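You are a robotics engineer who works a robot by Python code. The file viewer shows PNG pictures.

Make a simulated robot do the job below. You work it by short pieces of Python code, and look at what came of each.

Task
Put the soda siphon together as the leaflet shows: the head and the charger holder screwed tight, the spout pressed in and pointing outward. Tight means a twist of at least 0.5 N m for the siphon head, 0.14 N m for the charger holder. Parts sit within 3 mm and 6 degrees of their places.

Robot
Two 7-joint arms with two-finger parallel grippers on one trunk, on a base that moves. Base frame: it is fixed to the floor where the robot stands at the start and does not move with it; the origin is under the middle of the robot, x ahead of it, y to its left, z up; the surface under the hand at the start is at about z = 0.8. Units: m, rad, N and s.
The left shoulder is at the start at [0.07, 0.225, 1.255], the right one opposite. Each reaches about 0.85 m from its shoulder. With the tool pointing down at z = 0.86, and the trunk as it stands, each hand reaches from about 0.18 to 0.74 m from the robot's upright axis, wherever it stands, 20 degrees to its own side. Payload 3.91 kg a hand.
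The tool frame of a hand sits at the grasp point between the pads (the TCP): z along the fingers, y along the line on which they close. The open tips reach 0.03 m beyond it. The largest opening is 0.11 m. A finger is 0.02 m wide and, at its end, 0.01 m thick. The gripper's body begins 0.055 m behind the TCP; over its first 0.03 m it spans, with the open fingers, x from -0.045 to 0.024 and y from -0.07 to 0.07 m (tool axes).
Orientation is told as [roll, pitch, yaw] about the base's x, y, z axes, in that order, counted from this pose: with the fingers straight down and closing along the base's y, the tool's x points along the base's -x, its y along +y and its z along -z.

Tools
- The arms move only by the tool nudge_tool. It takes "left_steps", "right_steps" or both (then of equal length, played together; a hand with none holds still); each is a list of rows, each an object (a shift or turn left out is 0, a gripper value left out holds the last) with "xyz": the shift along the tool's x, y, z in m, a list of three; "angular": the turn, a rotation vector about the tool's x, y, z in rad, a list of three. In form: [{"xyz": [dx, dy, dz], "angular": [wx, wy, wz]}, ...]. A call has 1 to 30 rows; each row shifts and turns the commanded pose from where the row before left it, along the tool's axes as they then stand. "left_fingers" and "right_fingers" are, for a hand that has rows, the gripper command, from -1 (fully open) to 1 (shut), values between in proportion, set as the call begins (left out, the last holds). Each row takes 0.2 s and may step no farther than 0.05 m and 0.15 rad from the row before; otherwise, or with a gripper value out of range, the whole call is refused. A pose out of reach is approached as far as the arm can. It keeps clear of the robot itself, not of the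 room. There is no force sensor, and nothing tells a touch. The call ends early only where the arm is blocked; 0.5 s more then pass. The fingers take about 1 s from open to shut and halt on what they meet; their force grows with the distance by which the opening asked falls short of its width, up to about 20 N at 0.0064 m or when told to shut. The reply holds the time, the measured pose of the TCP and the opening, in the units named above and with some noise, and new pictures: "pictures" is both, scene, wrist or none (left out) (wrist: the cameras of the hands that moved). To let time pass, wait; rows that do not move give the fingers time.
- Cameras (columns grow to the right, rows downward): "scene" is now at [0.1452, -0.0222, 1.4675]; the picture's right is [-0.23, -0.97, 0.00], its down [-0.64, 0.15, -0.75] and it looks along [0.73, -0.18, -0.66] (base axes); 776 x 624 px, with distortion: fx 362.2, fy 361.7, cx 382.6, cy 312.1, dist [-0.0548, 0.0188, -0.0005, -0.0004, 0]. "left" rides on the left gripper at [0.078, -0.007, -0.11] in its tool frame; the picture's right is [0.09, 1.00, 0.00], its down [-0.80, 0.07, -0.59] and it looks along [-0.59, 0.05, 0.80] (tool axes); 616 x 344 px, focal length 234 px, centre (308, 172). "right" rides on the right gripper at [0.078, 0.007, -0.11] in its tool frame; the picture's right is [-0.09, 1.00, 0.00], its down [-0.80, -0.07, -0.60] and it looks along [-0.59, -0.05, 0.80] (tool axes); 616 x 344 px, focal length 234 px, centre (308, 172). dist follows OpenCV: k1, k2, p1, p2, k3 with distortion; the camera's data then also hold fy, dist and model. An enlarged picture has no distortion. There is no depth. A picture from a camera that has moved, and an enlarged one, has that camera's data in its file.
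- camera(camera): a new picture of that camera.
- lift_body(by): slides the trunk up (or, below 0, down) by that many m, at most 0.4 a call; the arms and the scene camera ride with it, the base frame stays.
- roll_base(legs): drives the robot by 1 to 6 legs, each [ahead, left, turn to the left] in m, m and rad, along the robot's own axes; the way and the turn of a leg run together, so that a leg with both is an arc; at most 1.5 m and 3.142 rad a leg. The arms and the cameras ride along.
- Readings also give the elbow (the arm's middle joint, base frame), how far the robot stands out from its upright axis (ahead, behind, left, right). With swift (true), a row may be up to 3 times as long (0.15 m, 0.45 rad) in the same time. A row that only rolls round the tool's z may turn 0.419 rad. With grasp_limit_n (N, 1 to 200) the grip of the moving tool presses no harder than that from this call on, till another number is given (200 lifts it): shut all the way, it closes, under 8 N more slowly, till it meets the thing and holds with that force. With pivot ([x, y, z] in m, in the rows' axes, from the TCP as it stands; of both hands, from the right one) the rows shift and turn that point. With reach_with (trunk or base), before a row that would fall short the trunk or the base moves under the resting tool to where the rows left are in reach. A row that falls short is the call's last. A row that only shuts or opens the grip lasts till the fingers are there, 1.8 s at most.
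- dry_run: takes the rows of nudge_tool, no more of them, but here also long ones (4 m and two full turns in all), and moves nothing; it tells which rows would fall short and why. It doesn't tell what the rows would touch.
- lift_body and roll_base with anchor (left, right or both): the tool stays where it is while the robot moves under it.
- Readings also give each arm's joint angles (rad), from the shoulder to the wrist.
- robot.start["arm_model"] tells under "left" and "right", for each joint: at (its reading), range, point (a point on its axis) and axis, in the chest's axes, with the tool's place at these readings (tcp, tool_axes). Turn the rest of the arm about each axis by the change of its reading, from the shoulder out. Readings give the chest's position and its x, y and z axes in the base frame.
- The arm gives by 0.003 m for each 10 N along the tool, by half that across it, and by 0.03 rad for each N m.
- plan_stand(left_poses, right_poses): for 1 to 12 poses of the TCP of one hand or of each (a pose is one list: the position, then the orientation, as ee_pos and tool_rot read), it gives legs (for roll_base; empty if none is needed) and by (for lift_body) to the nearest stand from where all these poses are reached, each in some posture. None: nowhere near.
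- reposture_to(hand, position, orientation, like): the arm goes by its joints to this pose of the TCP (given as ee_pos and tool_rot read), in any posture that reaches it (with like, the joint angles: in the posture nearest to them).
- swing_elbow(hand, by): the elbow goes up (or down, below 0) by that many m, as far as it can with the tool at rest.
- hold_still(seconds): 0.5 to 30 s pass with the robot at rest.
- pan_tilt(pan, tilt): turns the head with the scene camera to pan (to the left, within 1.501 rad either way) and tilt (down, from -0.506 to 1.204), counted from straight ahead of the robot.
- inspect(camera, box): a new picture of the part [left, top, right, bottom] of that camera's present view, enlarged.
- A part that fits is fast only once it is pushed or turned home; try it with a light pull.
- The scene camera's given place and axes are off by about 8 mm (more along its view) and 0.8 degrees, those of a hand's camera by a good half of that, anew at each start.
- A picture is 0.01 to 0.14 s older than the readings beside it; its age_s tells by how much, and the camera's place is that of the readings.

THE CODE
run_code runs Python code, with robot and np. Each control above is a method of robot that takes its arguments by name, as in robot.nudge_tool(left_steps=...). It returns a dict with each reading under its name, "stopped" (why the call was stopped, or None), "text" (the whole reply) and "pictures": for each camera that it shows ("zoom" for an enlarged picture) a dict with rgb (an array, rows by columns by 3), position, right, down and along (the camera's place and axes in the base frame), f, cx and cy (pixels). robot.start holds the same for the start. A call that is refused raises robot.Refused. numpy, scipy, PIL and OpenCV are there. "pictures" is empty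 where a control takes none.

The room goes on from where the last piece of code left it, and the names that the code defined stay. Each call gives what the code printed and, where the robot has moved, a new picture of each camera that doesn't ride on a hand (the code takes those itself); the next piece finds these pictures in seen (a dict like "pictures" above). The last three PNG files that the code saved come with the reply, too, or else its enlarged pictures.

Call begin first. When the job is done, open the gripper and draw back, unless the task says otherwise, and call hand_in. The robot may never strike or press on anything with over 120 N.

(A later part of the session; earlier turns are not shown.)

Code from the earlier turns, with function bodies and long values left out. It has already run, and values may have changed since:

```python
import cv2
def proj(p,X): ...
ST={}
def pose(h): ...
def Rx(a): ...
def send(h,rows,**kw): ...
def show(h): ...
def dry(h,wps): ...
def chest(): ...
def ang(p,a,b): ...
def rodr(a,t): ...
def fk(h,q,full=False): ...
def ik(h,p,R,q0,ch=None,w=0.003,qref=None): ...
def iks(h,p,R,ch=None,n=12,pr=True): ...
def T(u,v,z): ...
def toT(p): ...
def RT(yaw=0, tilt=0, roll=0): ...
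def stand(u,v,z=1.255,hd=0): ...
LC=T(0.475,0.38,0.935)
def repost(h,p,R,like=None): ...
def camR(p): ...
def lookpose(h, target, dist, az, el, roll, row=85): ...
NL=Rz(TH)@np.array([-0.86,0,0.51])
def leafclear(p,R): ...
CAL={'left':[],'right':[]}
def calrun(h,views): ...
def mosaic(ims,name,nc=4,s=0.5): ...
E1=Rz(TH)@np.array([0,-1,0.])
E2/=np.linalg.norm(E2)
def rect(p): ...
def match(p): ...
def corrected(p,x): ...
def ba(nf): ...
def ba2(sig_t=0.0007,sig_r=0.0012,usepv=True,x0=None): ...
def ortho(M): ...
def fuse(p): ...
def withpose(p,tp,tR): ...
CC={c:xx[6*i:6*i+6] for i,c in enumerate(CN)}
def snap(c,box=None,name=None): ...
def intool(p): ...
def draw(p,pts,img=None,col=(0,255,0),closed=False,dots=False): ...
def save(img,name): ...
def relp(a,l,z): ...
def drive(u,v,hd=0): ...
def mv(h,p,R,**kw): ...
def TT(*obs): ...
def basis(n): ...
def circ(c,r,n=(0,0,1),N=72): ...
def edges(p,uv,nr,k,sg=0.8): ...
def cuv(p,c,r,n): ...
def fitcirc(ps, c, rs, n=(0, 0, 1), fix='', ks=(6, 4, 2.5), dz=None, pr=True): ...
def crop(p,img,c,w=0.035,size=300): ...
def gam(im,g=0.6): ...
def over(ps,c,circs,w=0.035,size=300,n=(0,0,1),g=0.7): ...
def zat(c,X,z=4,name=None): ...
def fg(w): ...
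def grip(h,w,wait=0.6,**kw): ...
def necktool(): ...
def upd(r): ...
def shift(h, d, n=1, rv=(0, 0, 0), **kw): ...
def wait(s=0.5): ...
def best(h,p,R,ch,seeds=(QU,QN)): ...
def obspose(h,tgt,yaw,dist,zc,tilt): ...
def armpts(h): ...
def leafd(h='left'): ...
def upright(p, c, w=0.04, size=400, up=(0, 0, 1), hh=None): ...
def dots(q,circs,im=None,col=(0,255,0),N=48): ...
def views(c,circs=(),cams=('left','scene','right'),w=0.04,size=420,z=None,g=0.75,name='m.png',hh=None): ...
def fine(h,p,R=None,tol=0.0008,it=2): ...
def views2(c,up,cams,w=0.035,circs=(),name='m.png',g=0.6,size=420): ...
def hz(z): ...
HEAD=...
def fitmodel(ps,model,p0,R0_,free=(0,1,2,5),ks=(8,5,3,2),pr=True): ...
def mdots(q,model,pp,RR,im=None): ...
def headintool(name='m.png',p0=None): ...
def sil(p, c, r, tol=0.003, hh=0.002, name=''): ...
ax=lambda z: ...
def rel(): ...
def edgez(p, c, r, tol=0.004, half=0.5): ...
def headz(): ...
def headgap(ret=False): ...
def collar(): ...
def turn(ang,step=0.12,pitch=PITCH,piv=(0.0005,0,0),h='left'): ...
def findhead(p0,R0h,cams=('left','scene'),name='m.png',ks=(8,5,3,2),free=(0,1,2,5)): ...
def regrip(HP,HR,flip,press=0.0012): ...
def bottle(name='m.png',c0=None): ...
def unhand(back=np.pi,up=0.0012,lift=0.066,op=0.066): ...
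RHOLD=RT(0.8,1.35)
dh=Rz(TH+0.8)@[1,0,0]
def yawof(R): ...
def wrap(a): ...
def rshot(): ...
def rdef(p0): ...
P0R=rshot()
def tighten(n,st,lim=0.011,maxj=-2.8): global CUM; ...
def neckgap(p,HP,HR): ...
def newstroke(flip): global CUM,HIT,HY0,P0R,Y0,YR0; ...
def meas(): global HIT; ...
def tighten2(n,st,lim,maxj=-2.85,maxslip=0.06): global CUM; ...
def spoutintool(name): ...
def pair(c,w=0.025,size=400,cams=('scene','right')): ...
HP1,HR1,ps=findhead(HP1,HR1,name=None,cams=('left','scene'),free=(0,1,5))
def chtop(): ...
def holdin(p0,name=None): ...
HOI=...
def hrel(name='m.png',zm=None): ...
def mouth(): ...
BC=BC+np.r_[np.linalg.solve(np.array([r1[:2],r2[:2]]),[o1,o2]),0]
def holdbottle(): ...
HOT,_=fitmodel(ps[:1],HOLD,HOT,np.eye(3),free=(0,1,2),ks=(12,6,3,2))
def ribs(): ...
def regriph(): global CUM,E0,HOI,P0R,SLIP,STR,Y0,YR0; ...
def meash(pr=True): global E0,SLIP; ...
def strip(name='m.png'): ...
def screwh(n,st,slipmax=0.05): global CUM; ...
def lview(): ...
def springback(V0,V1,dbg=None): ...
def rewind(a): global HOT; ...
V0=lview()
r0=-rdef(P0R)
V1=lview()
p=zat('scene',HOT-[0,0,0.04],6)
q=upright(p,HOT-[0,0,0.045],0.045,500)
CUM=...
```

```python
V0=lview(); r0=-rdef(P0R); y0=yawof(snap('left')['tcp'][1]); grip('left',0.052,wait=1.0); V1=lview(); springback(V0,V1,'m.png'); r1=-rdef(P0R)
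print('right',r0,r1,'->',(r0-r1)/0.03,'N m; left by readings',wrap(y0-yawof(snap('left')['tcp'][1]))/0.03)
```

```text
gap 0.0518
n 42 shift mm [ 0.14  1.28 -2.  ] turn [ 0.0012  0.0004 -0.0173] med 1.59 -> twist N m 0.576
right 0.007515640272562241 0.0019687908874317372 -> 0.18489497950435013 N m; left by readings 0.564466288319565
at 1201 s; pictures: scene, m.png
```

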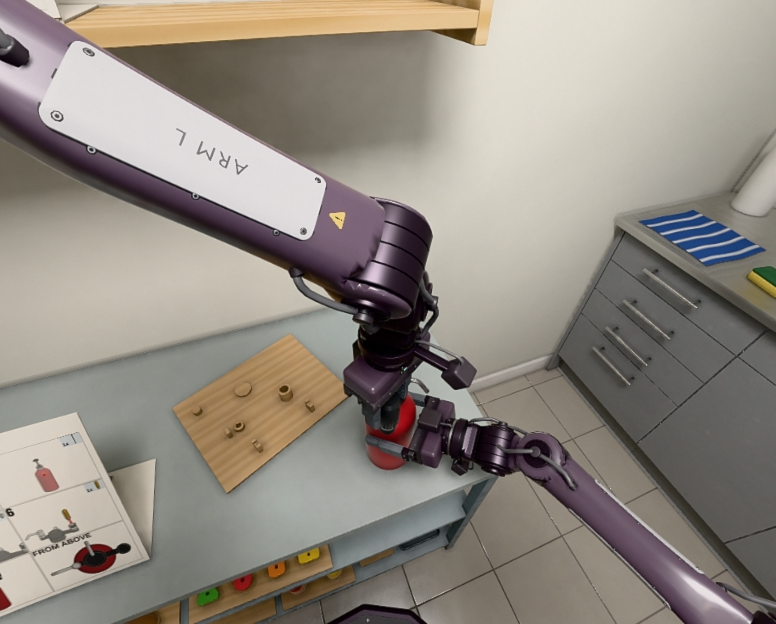

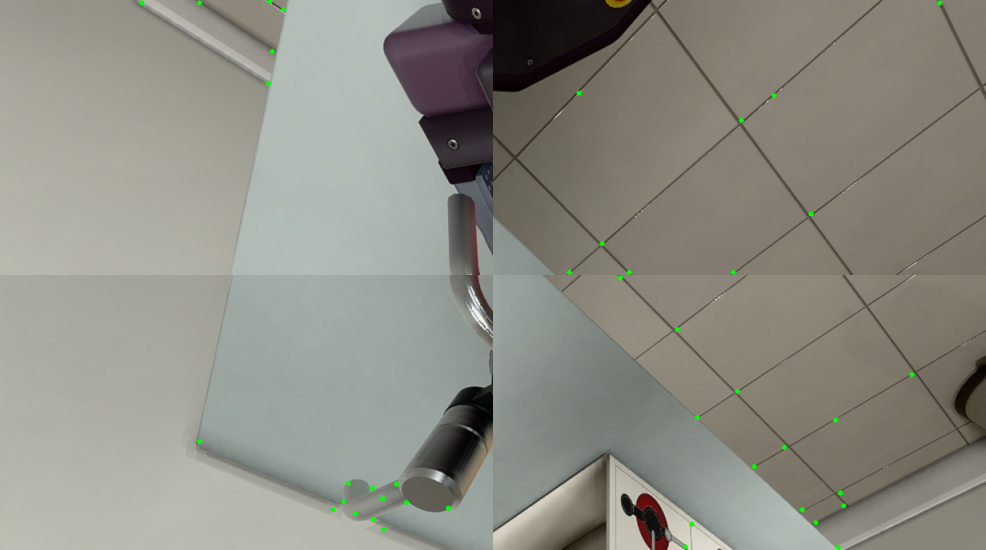

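```python
rewind(1.6)
regriph()
def ribsS():
    p=zat('scene',HOT-[0,0,0.04],6); q=upright(p,HOT-[0,0,0.045],0.03,400); return gam(q['rgb'],0.6)
ims=[ribsS()]
for i in range(4):
    turn(0.008,step=0.004,pitch=0,piv=(float(HOI[0]),0,0)); CUM+=0.008; wait(); meash()
ims.append(ribsS())
V0=lview(); r0=-rdef(P0R); y0=yawof(snap('left')['tcp'][1]); grip('left',0.052,wait=1.0); V1=lview(); springback(V0,V1); r1=-rdef(P0R)
print('right',r0,r1,'->',(r0-r1)/0.03,'N m; left by readings',wrap(y0-yawof(snap('left')['tcp'][1]))/0.03)
ims.append(ribsS()); mosaic(ims,'m.png',3,1)
```

```text
med 0.24 143
holder top [ 0.4007 -0.277   1.1196] -0.475
left off [-0.2  0.6  1. ] [-0.001  0.004 -0.   ]
left off [-0.7  0.9 -0.2] [-0.004 -0.004 -0.001]
holder top in tool [-0.0003  0.0002 -0.0021]
holder top in tool [-0.0003  0.0002 -0.0021]
gap 0.0343
gap 0.0335
holder top in tool [-0.0006 -0.0001 -0.0014]
cum 0.01 lag 0.0070 R 0.0003 slip 0.000 cc 0.99 z 1.1175 0.0335 0.094
cum 0.02 lag 0.0137 R 0.0009 slip 0.000 cc 0.98 z 1.1181 0.0335 0.094
cum 0.02 lag 0.0118 R 0.0020 slip -0.008 cc 0.96 z 1.1178 0.0337 0.094
cum 0.03 lag 0.0102 R 0.0037 slip -0.016 cc 0.95 z 1.1184 0.0335 0.094
gap 0.0516
n 73 shift mm [-0.12 -0.27 -0.91] turn [ 0.0014  0.0002 -0.009 ] med 1.32 -> twist N m 0.299
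right 0.0037456917656171207 0.0018941286052505113 -> 0.06171877201222031 N m; left by readings 0.32924923596546013
at 1219 s; pictures: scene, m.png
```

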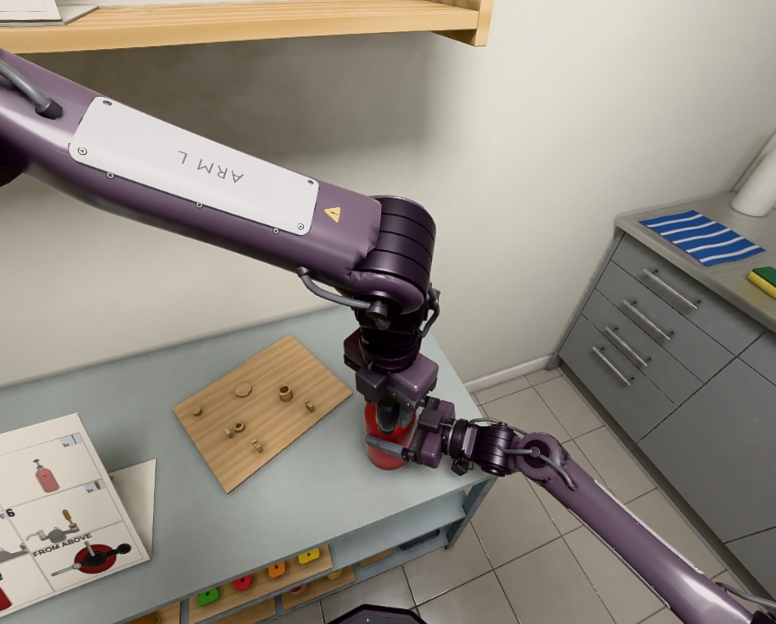

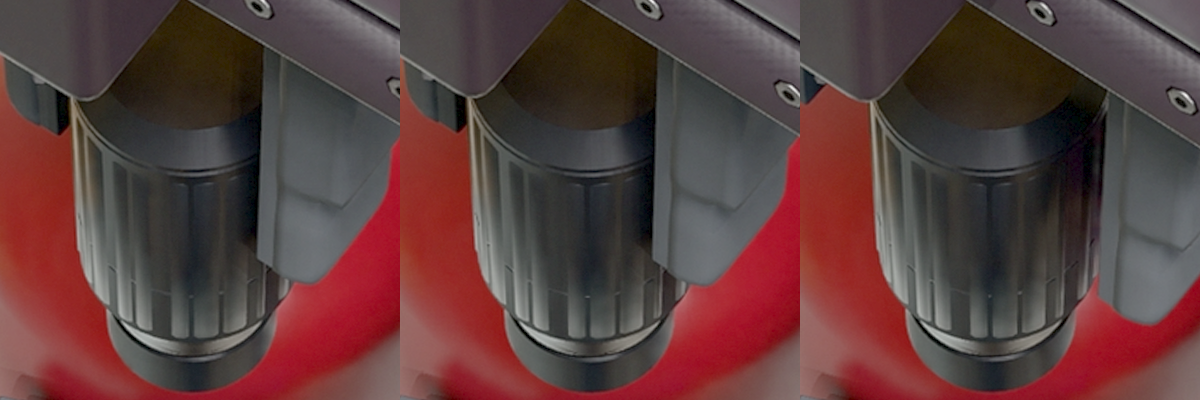

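```python
shift('left',[0,0,0.06],n=5); mv('left',T(0.5,-0.1,1.2),RT(-2.0)); show('left')
grip('right',0.11,wait=0.8); shift('right',-0.14*dh,n=8)
POBS,ROBS=obspose('right',BC,1.1,0.33,1.085,1.0)
PH=BC+[0,0,0.93]-RHOLD@[0,0,0.008]
mv('right',PH-0.2*dh+[0,0,0.1],RT(0.9,1.2)); mv('right',POBS,ROBS); show('right')
c=BC+[0,0,1.065]
p=zat('right',c,2.6); q=upright(p,c+T(0.008,-0.004,0),0.12,1000,hh=620); save(gam(q['rgb'],0.75),'a1.png')
p=zat('scene',c,3.2,'a2.png')
```

```text
left pos [ 0.4511 -0.2358  1.2004] rot [-0.003  0.003 -2.282] gap 0.0516 q [2.429, 0.831, -2.238, 2.063, -1.333, 0.483, 1.122] elbow [0.4386, 0.0531, 1.5104]
gap 0.11
right pos [ 0.2288 -0.5693  1.0916] rot [ 0.001 -1.003  0.812] gap 0.11 q [0.67, 0.997, -0.663, 1.662, -1.23, 0.463, 0.515] elbow [-0.1901, -0.5971, 1.2296]
at 1232 s; pictures: scene, a1.png, a2.png
```

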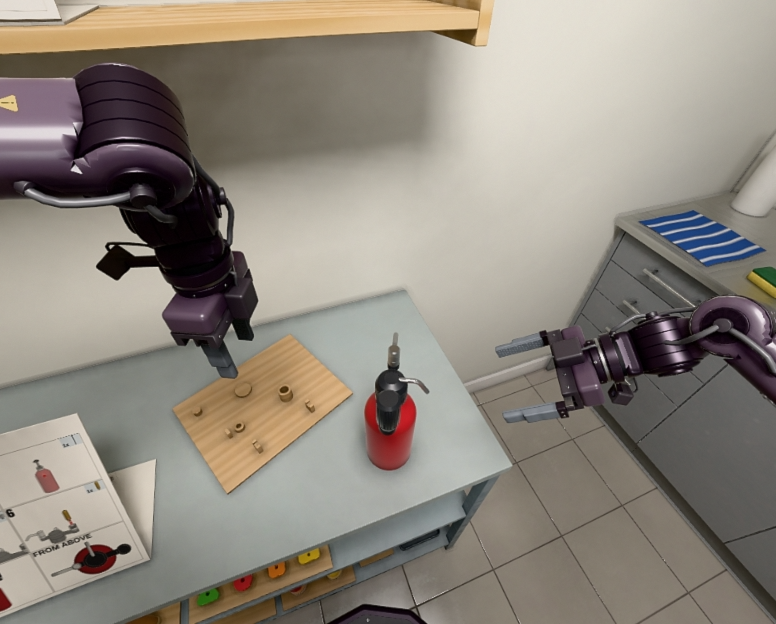

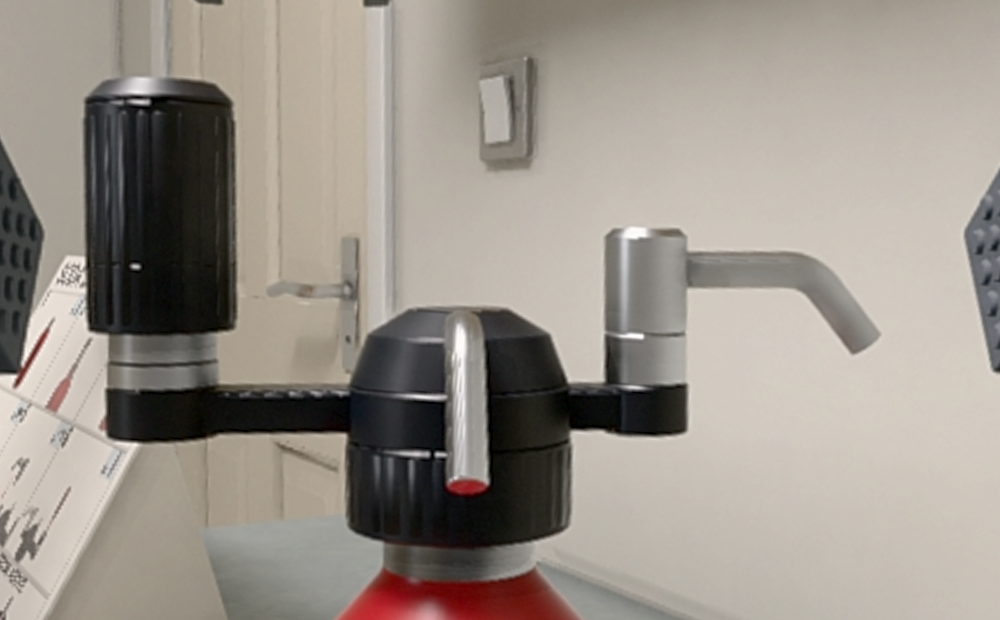

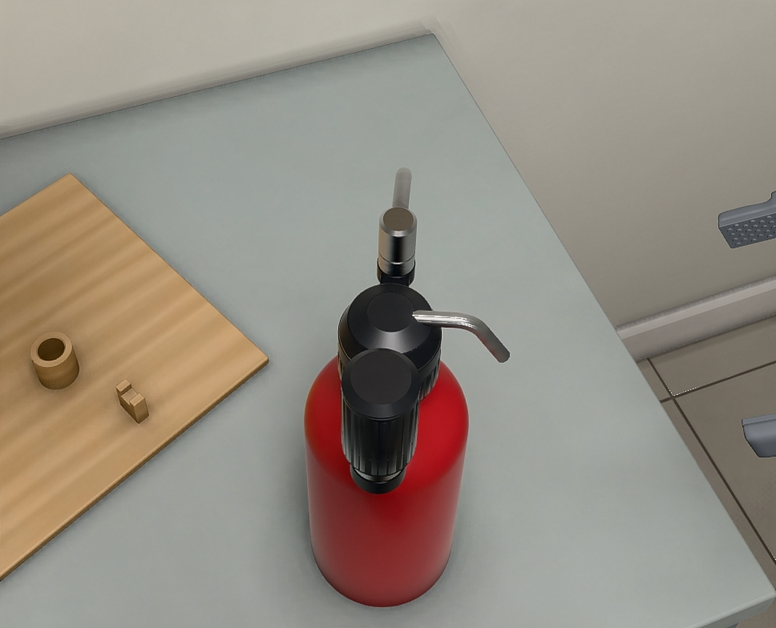

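```python
upd(robot.pan_tilt(pan=1.0,tilt=0.95))
LCc=LC-0.0067*NL; P8=LCc+0.0*E1+0.085*E2
s=snap('scene',None,'a2.png'); p=zat('scene',P8,6)
gx,gy=np.meshgrid((np.arange(900)-450)*0.0001,(np.arange(700)-350)*0.0001); X=P8+gx[...,None]*E1+gy[...,None]*E2
uv=proj(p,X.reshape(-1,3)).reshape(700,900,2).astype(np.float32); save(gam(cv2.remap(p['rgb'],uv[...,0],uv[...,1],cv2.INTER_CUBIC),0.7),'a1.png')
```

```text
at 1234 s; pictures: scene, a2.png, a1.png
```

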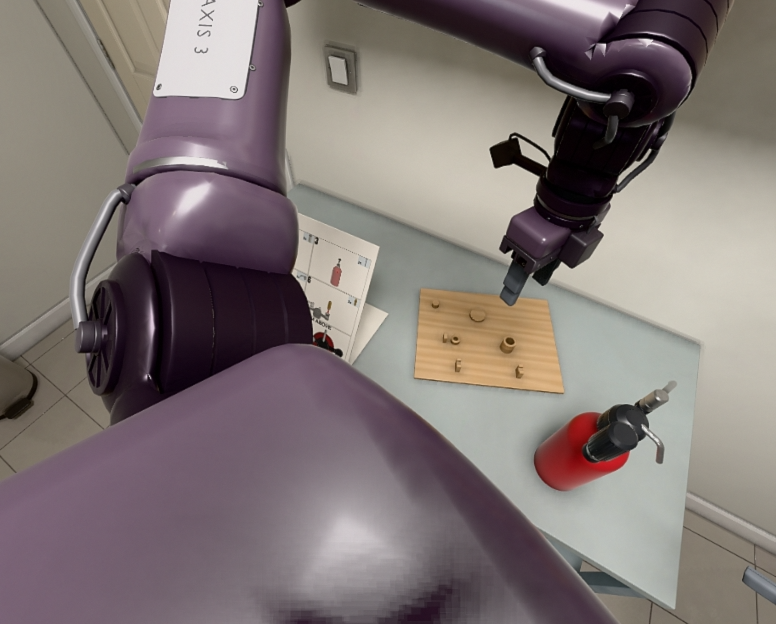

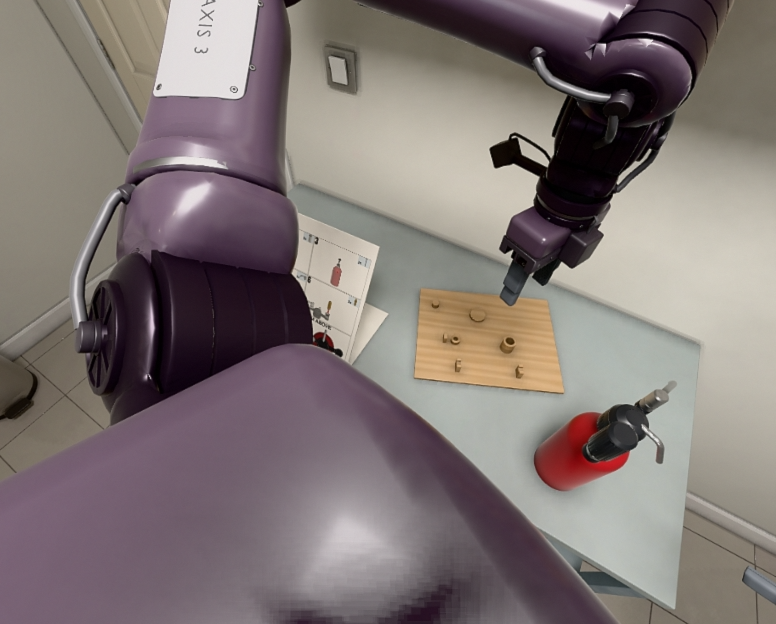

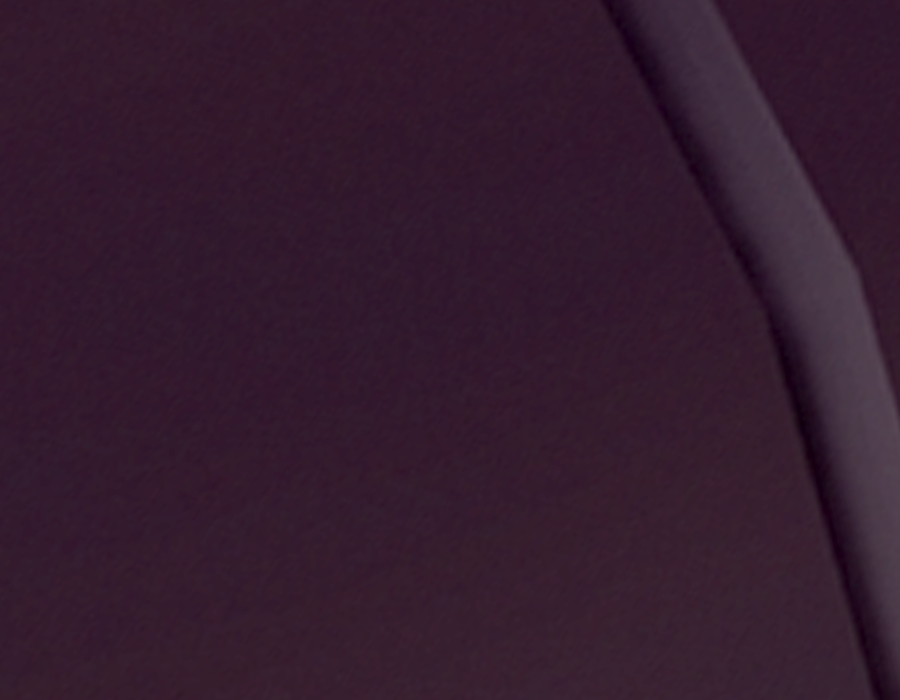

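```python
upd(robot.pan_tilt(pan=0.1,tilt=0.8))
ims=[]
for c,i in[('left',2),('right',2),('left',11)]:
    p=corrected(CAL[c][i],CC[c]); P8=LCc+0.085*E2
    gx,gy=np.meshgrid((np.arange(500)-250)*0.00012,(np.arange(600)-300)*0.00012); X=P8+gx[...,None]*E1+gy[...,None]*E2
    uv=proj(p,X.reshape(-1,3)).reshape(600,500,2).astype(np.float32); ims.append(gam(cv2.remap(p['rgb'],uv[...,0],uv[...,1],cv2.INTER_CUBIC),0.7))
mosaic(ims,'a1.png',3,1)
import glob; print(sorted(glob.glob('*zoom.png'))[:8])
```

```text
[]
at 1235 s; pictures: scene, a1.png
```

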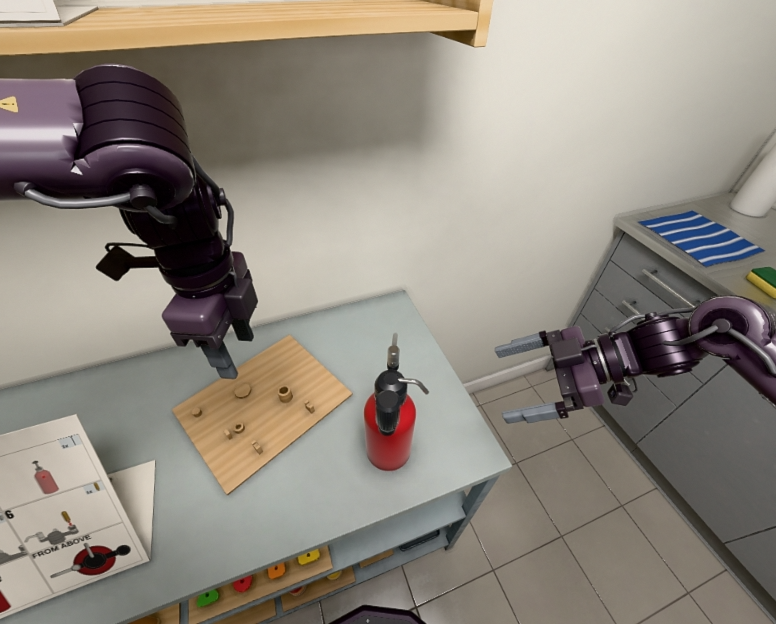

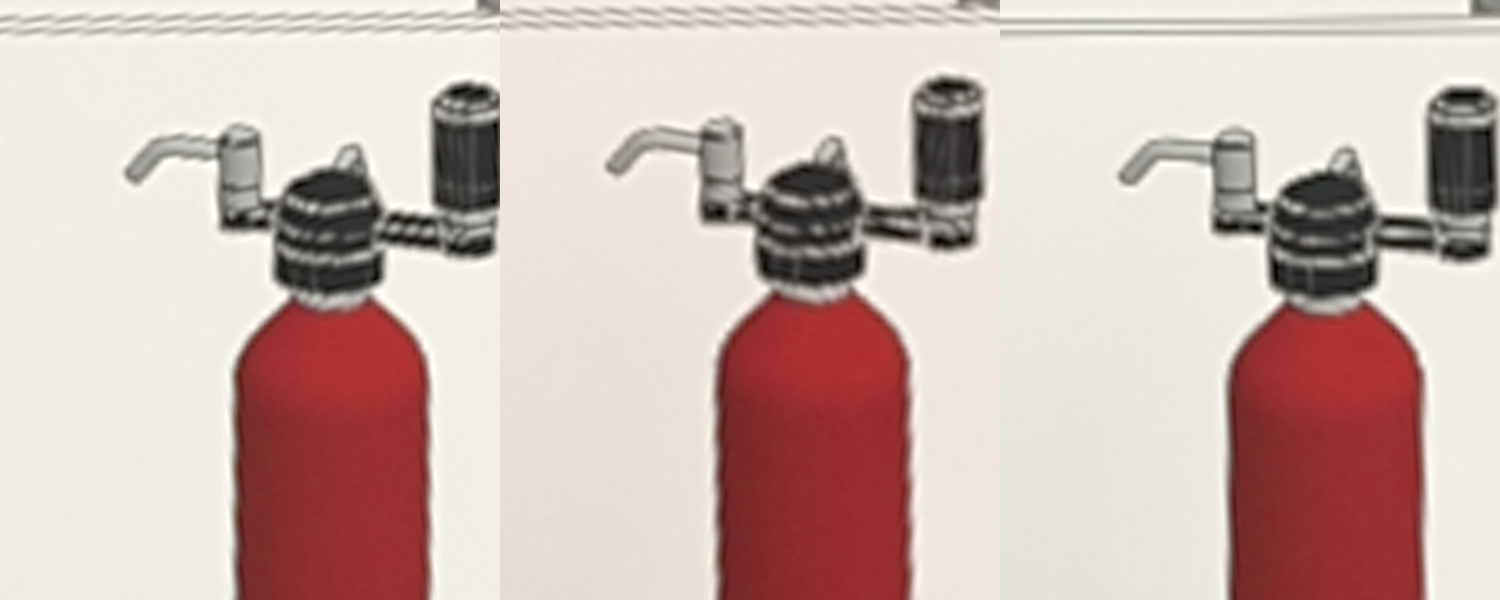

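```python
RG2=RT(2.69-np.radians(41)+np.pi-2*np.pi)
mv('left',np.r_[BC[:2],1.19],RG2); show('left')
HEAD0=HEAD; HEAD=HEAD0[:2]+[((-0.0447,0,0.073),0.0078,'all'),((0.0698,0,0.1062),0.013,'all')]
HP1,HR1,ps=findhead(np.r_[BC[:2],1.0132],HR1,name='a1.png',ks=(12,8,5,3,2))
yh=float(np.arctan2(*toT(HR1[:,0])[1::-1])); yg=yh-np.radians(41)-np.pi; print(yg)
q=np.array(ST['left_joint angles'])
for nm,p,y in[('grip',HP1+[0,0,0.0425],yg),('turn1',HP1+[0,0,0.11],yg-2),('turn2',HP1+[0,0,0.11],yg-3.88),('mid',T(0.6,-0.08,1.12),yg-3.88),('far',T(0.7246,0.03,1.10),yg-3.88),('down',T(0.7246,0.03,1.056),yg-3.88)]:
    q,e,el=ik('left',p,RT(y),q); print(nm,np.round(q,2),round(e,4),np.round(toT(el),2))
```

```text
left pos [ 0.3607 -0.4244  1.1899] rot [ 0.001  0.004 -1.448] gap 0.0516 q [2.162, 0.218, -2.007, 1.628, -1.244, 0.557, 2.231] elbow [0.4053, -0.1344, 1.5135]
  med 0.51 533
head [ 0.4638 -0.3057  1.0128] charger arm dir 2.695
-1.1618529505597688
grip [ 1.86  0.2  -2.07  1.59 -1.13  0.28  2.23] 0.0 [ 0.46 -0.04  1.43]
turn1 [ 2.07  0.19 -2.11  1.65 -1.1   0.46  0.29] 0.0 [ 0.44 -0.03  1.49]
turn2 [ 2.08  0.19 -2.12  1.65 -1.08  0.46 -1.58] 0.0 [ 0.44 -0.03  1.49]
mid [ 2.12  0.82 -2.27  1.68 -1.26  0.34 -2.23] 0.0001 [0.44 0.15 1.46]
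far [ 1.96  0.78 -2.35  1.07 -1.25  0.48 -2.76] 0.0002 [0.46 0.14 1.43]
down [ 1.84  0.79 -2.29  1.04 -1.2   0.42 -2.75] 0.0002 [0.46 0.14 1.4 ]
at 1238 s; pictures: scene, a1.png
```

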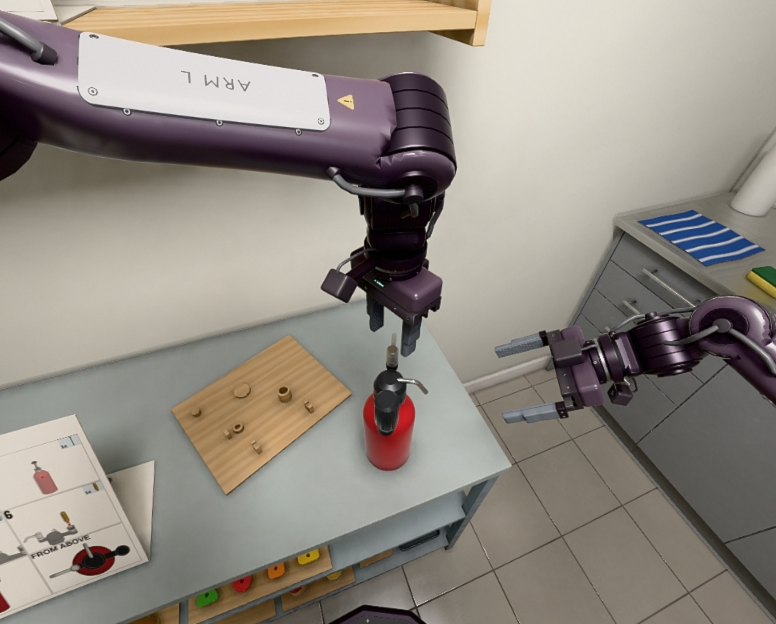

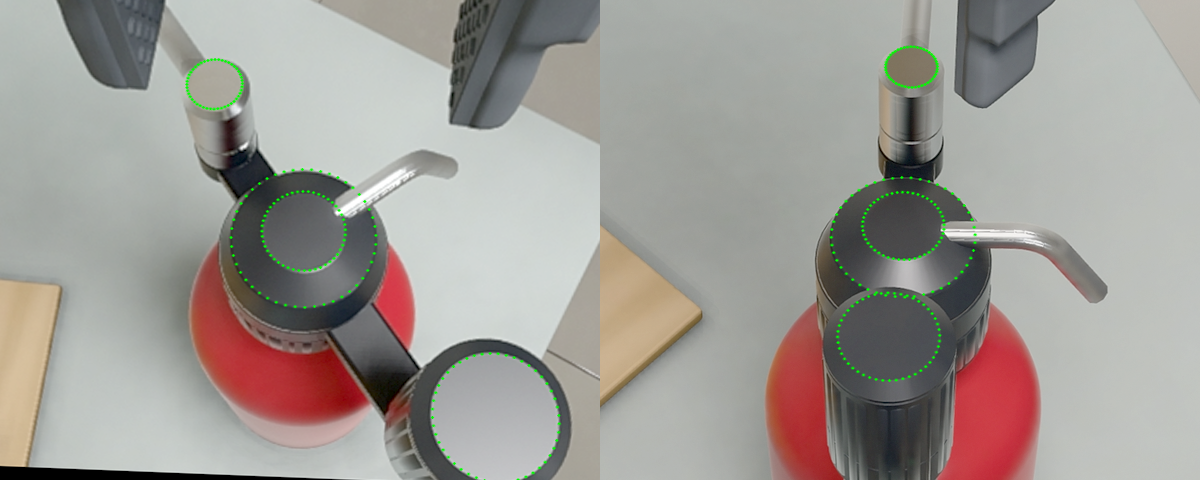

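```python
r=robot.hold_still(seconds=0.5)
print(r['text'][:2500])
s=robot.camera(camera='scene')
from PIL import Image
Image.fromarray(s['pictures']['scene']['rgb']).save('s0.png')
s=robot.camera(camera='right')
Image.fromarray(s['pictures']['right']['rgb']).save('r0.png')
```

```text
time_s: 1238.4
left_ee_pos: [0.3598, -0.4243, 1.1908]
left_tool_rot: [0.001, 0.004, -1.446]
left_finger_gap: 0.0516
left_joint angles: [2.164, 0.218, -2.007, 1.627, -1.246, 0.559, 2.229]
left_elbow: [0.4053, -0.1344, 1.5135]
right_ee_pos: [0.2282, -0.5707, 1.0898]
right_tool_rot: [0.001, -1.004, 0.81]
right_finger_gap: 0.11
right_joint angles: [0.668, 0.998, -0.661, 1.665, -1.229, 0.463, 0.518]
right_elbow: [-0.1901, -0.5973, 1.2289]
trunk travel left (down, up): [-0.849, 0.091]
robot x, y, heading: [-0.0163, -0.1247, -0.733]
stands out: [0.553, 0.265, 0.339, 0.55]
chest position: [-0.0124, -0.1272, 1.3536]
chest axes: [[0.7434, -0.6689, -0.0042], [0.6689, 0.7434, 0.0014], [0.0022, -0.0038, 1.0]]
head pan, tilt: [0.099, 0.799]
at 1238 s; pictures: scene, s0.png, r0.png
```

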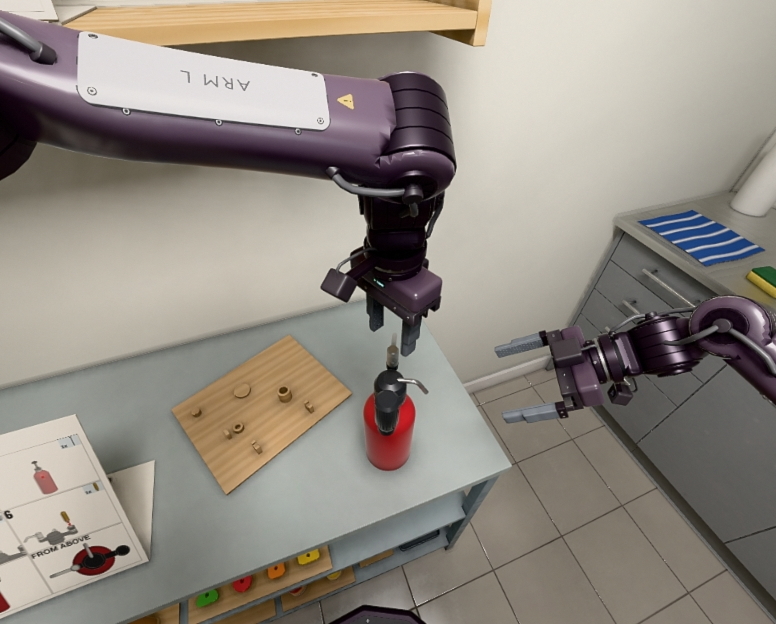

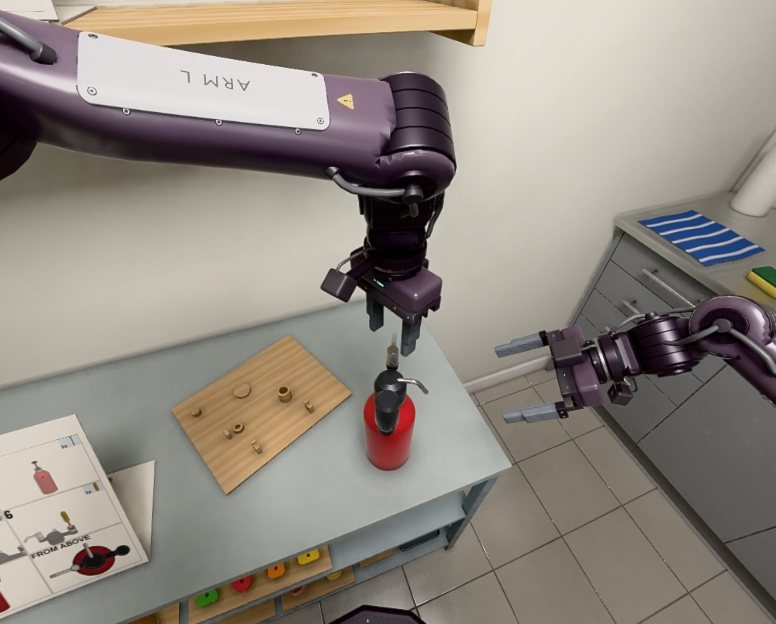

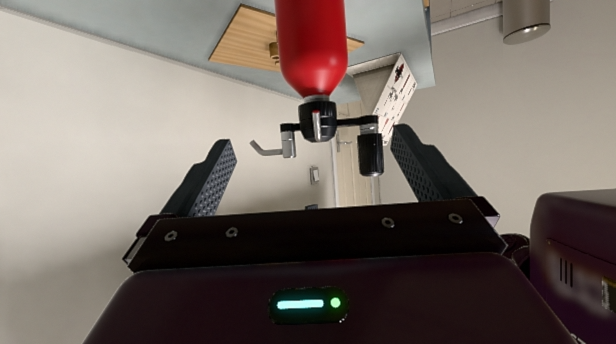

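```python
upd(robot.hold_still(seconds=0.5))
shift('left',[0,0,0.04],n=2)
grip('left',0.11)
p,R=pose('left')
mv('left',T(0.44,-0.10,1.23),R)
p,R=pose('right')
print(toT(p), R[:,2])
shift('right',-0.06*R[:,2],n=3)
r=upd(robot.hold_still(seconds=2))
print(toT(pose('left')[0]),toT(pose('right')[0]),r['left_finger_gap'],r['right_finger_gap'],r['stopped'])
s=robot.inspect(camera='scene',box=[320,310,470,480])
Image.fromarray(s['pictures']['zoom']['rgb']).save('z1.png')
s=robot.inspect(camera='right',box=[220,40,420,220])
Image.fromarray(s['pictures']['zoom']['rgb'][::-1,::-1].copy()).save('z2.png')
```

```text
gap 0.1098
[ 0.3797 -0.4827  1.0921] [ 0.5811  0.6116 -0.5369]
[ 0.4391 -0.0981  1.2308] [ 0.3574 -0.5288  1.1228] 0.1098 0.11 None
at 1248 s; pictures: scene, z1.png, z2.png
```

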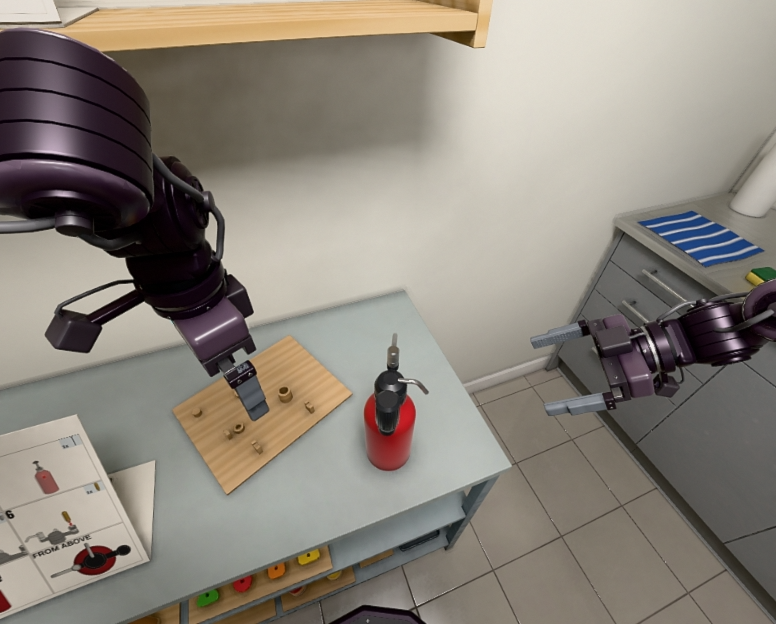

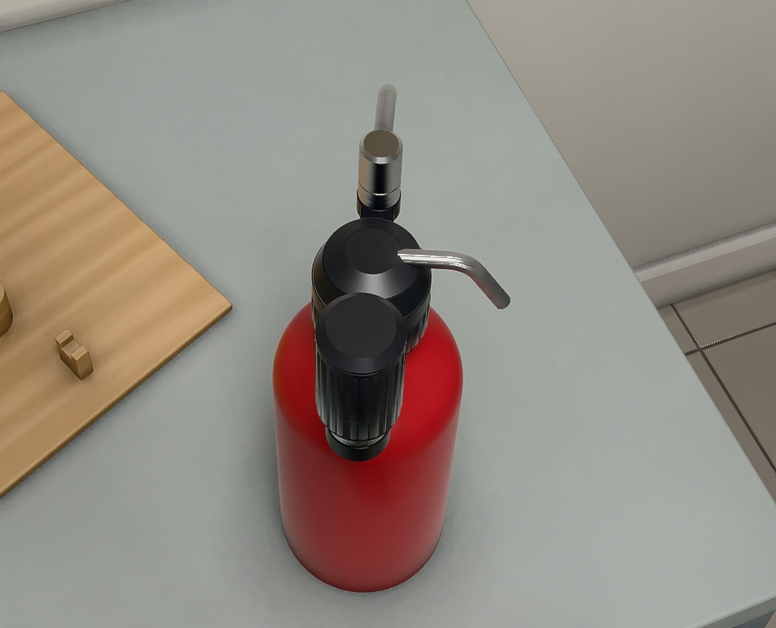

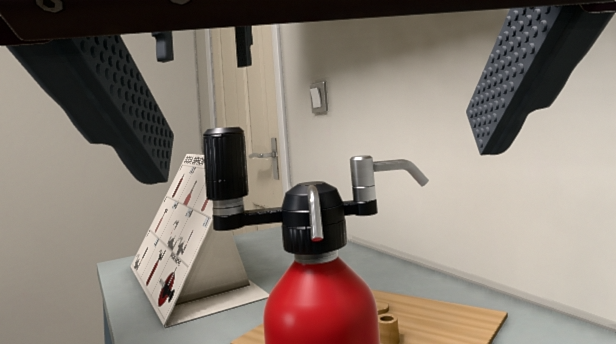

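Request:
hand_in()

```text
Handed in.
```

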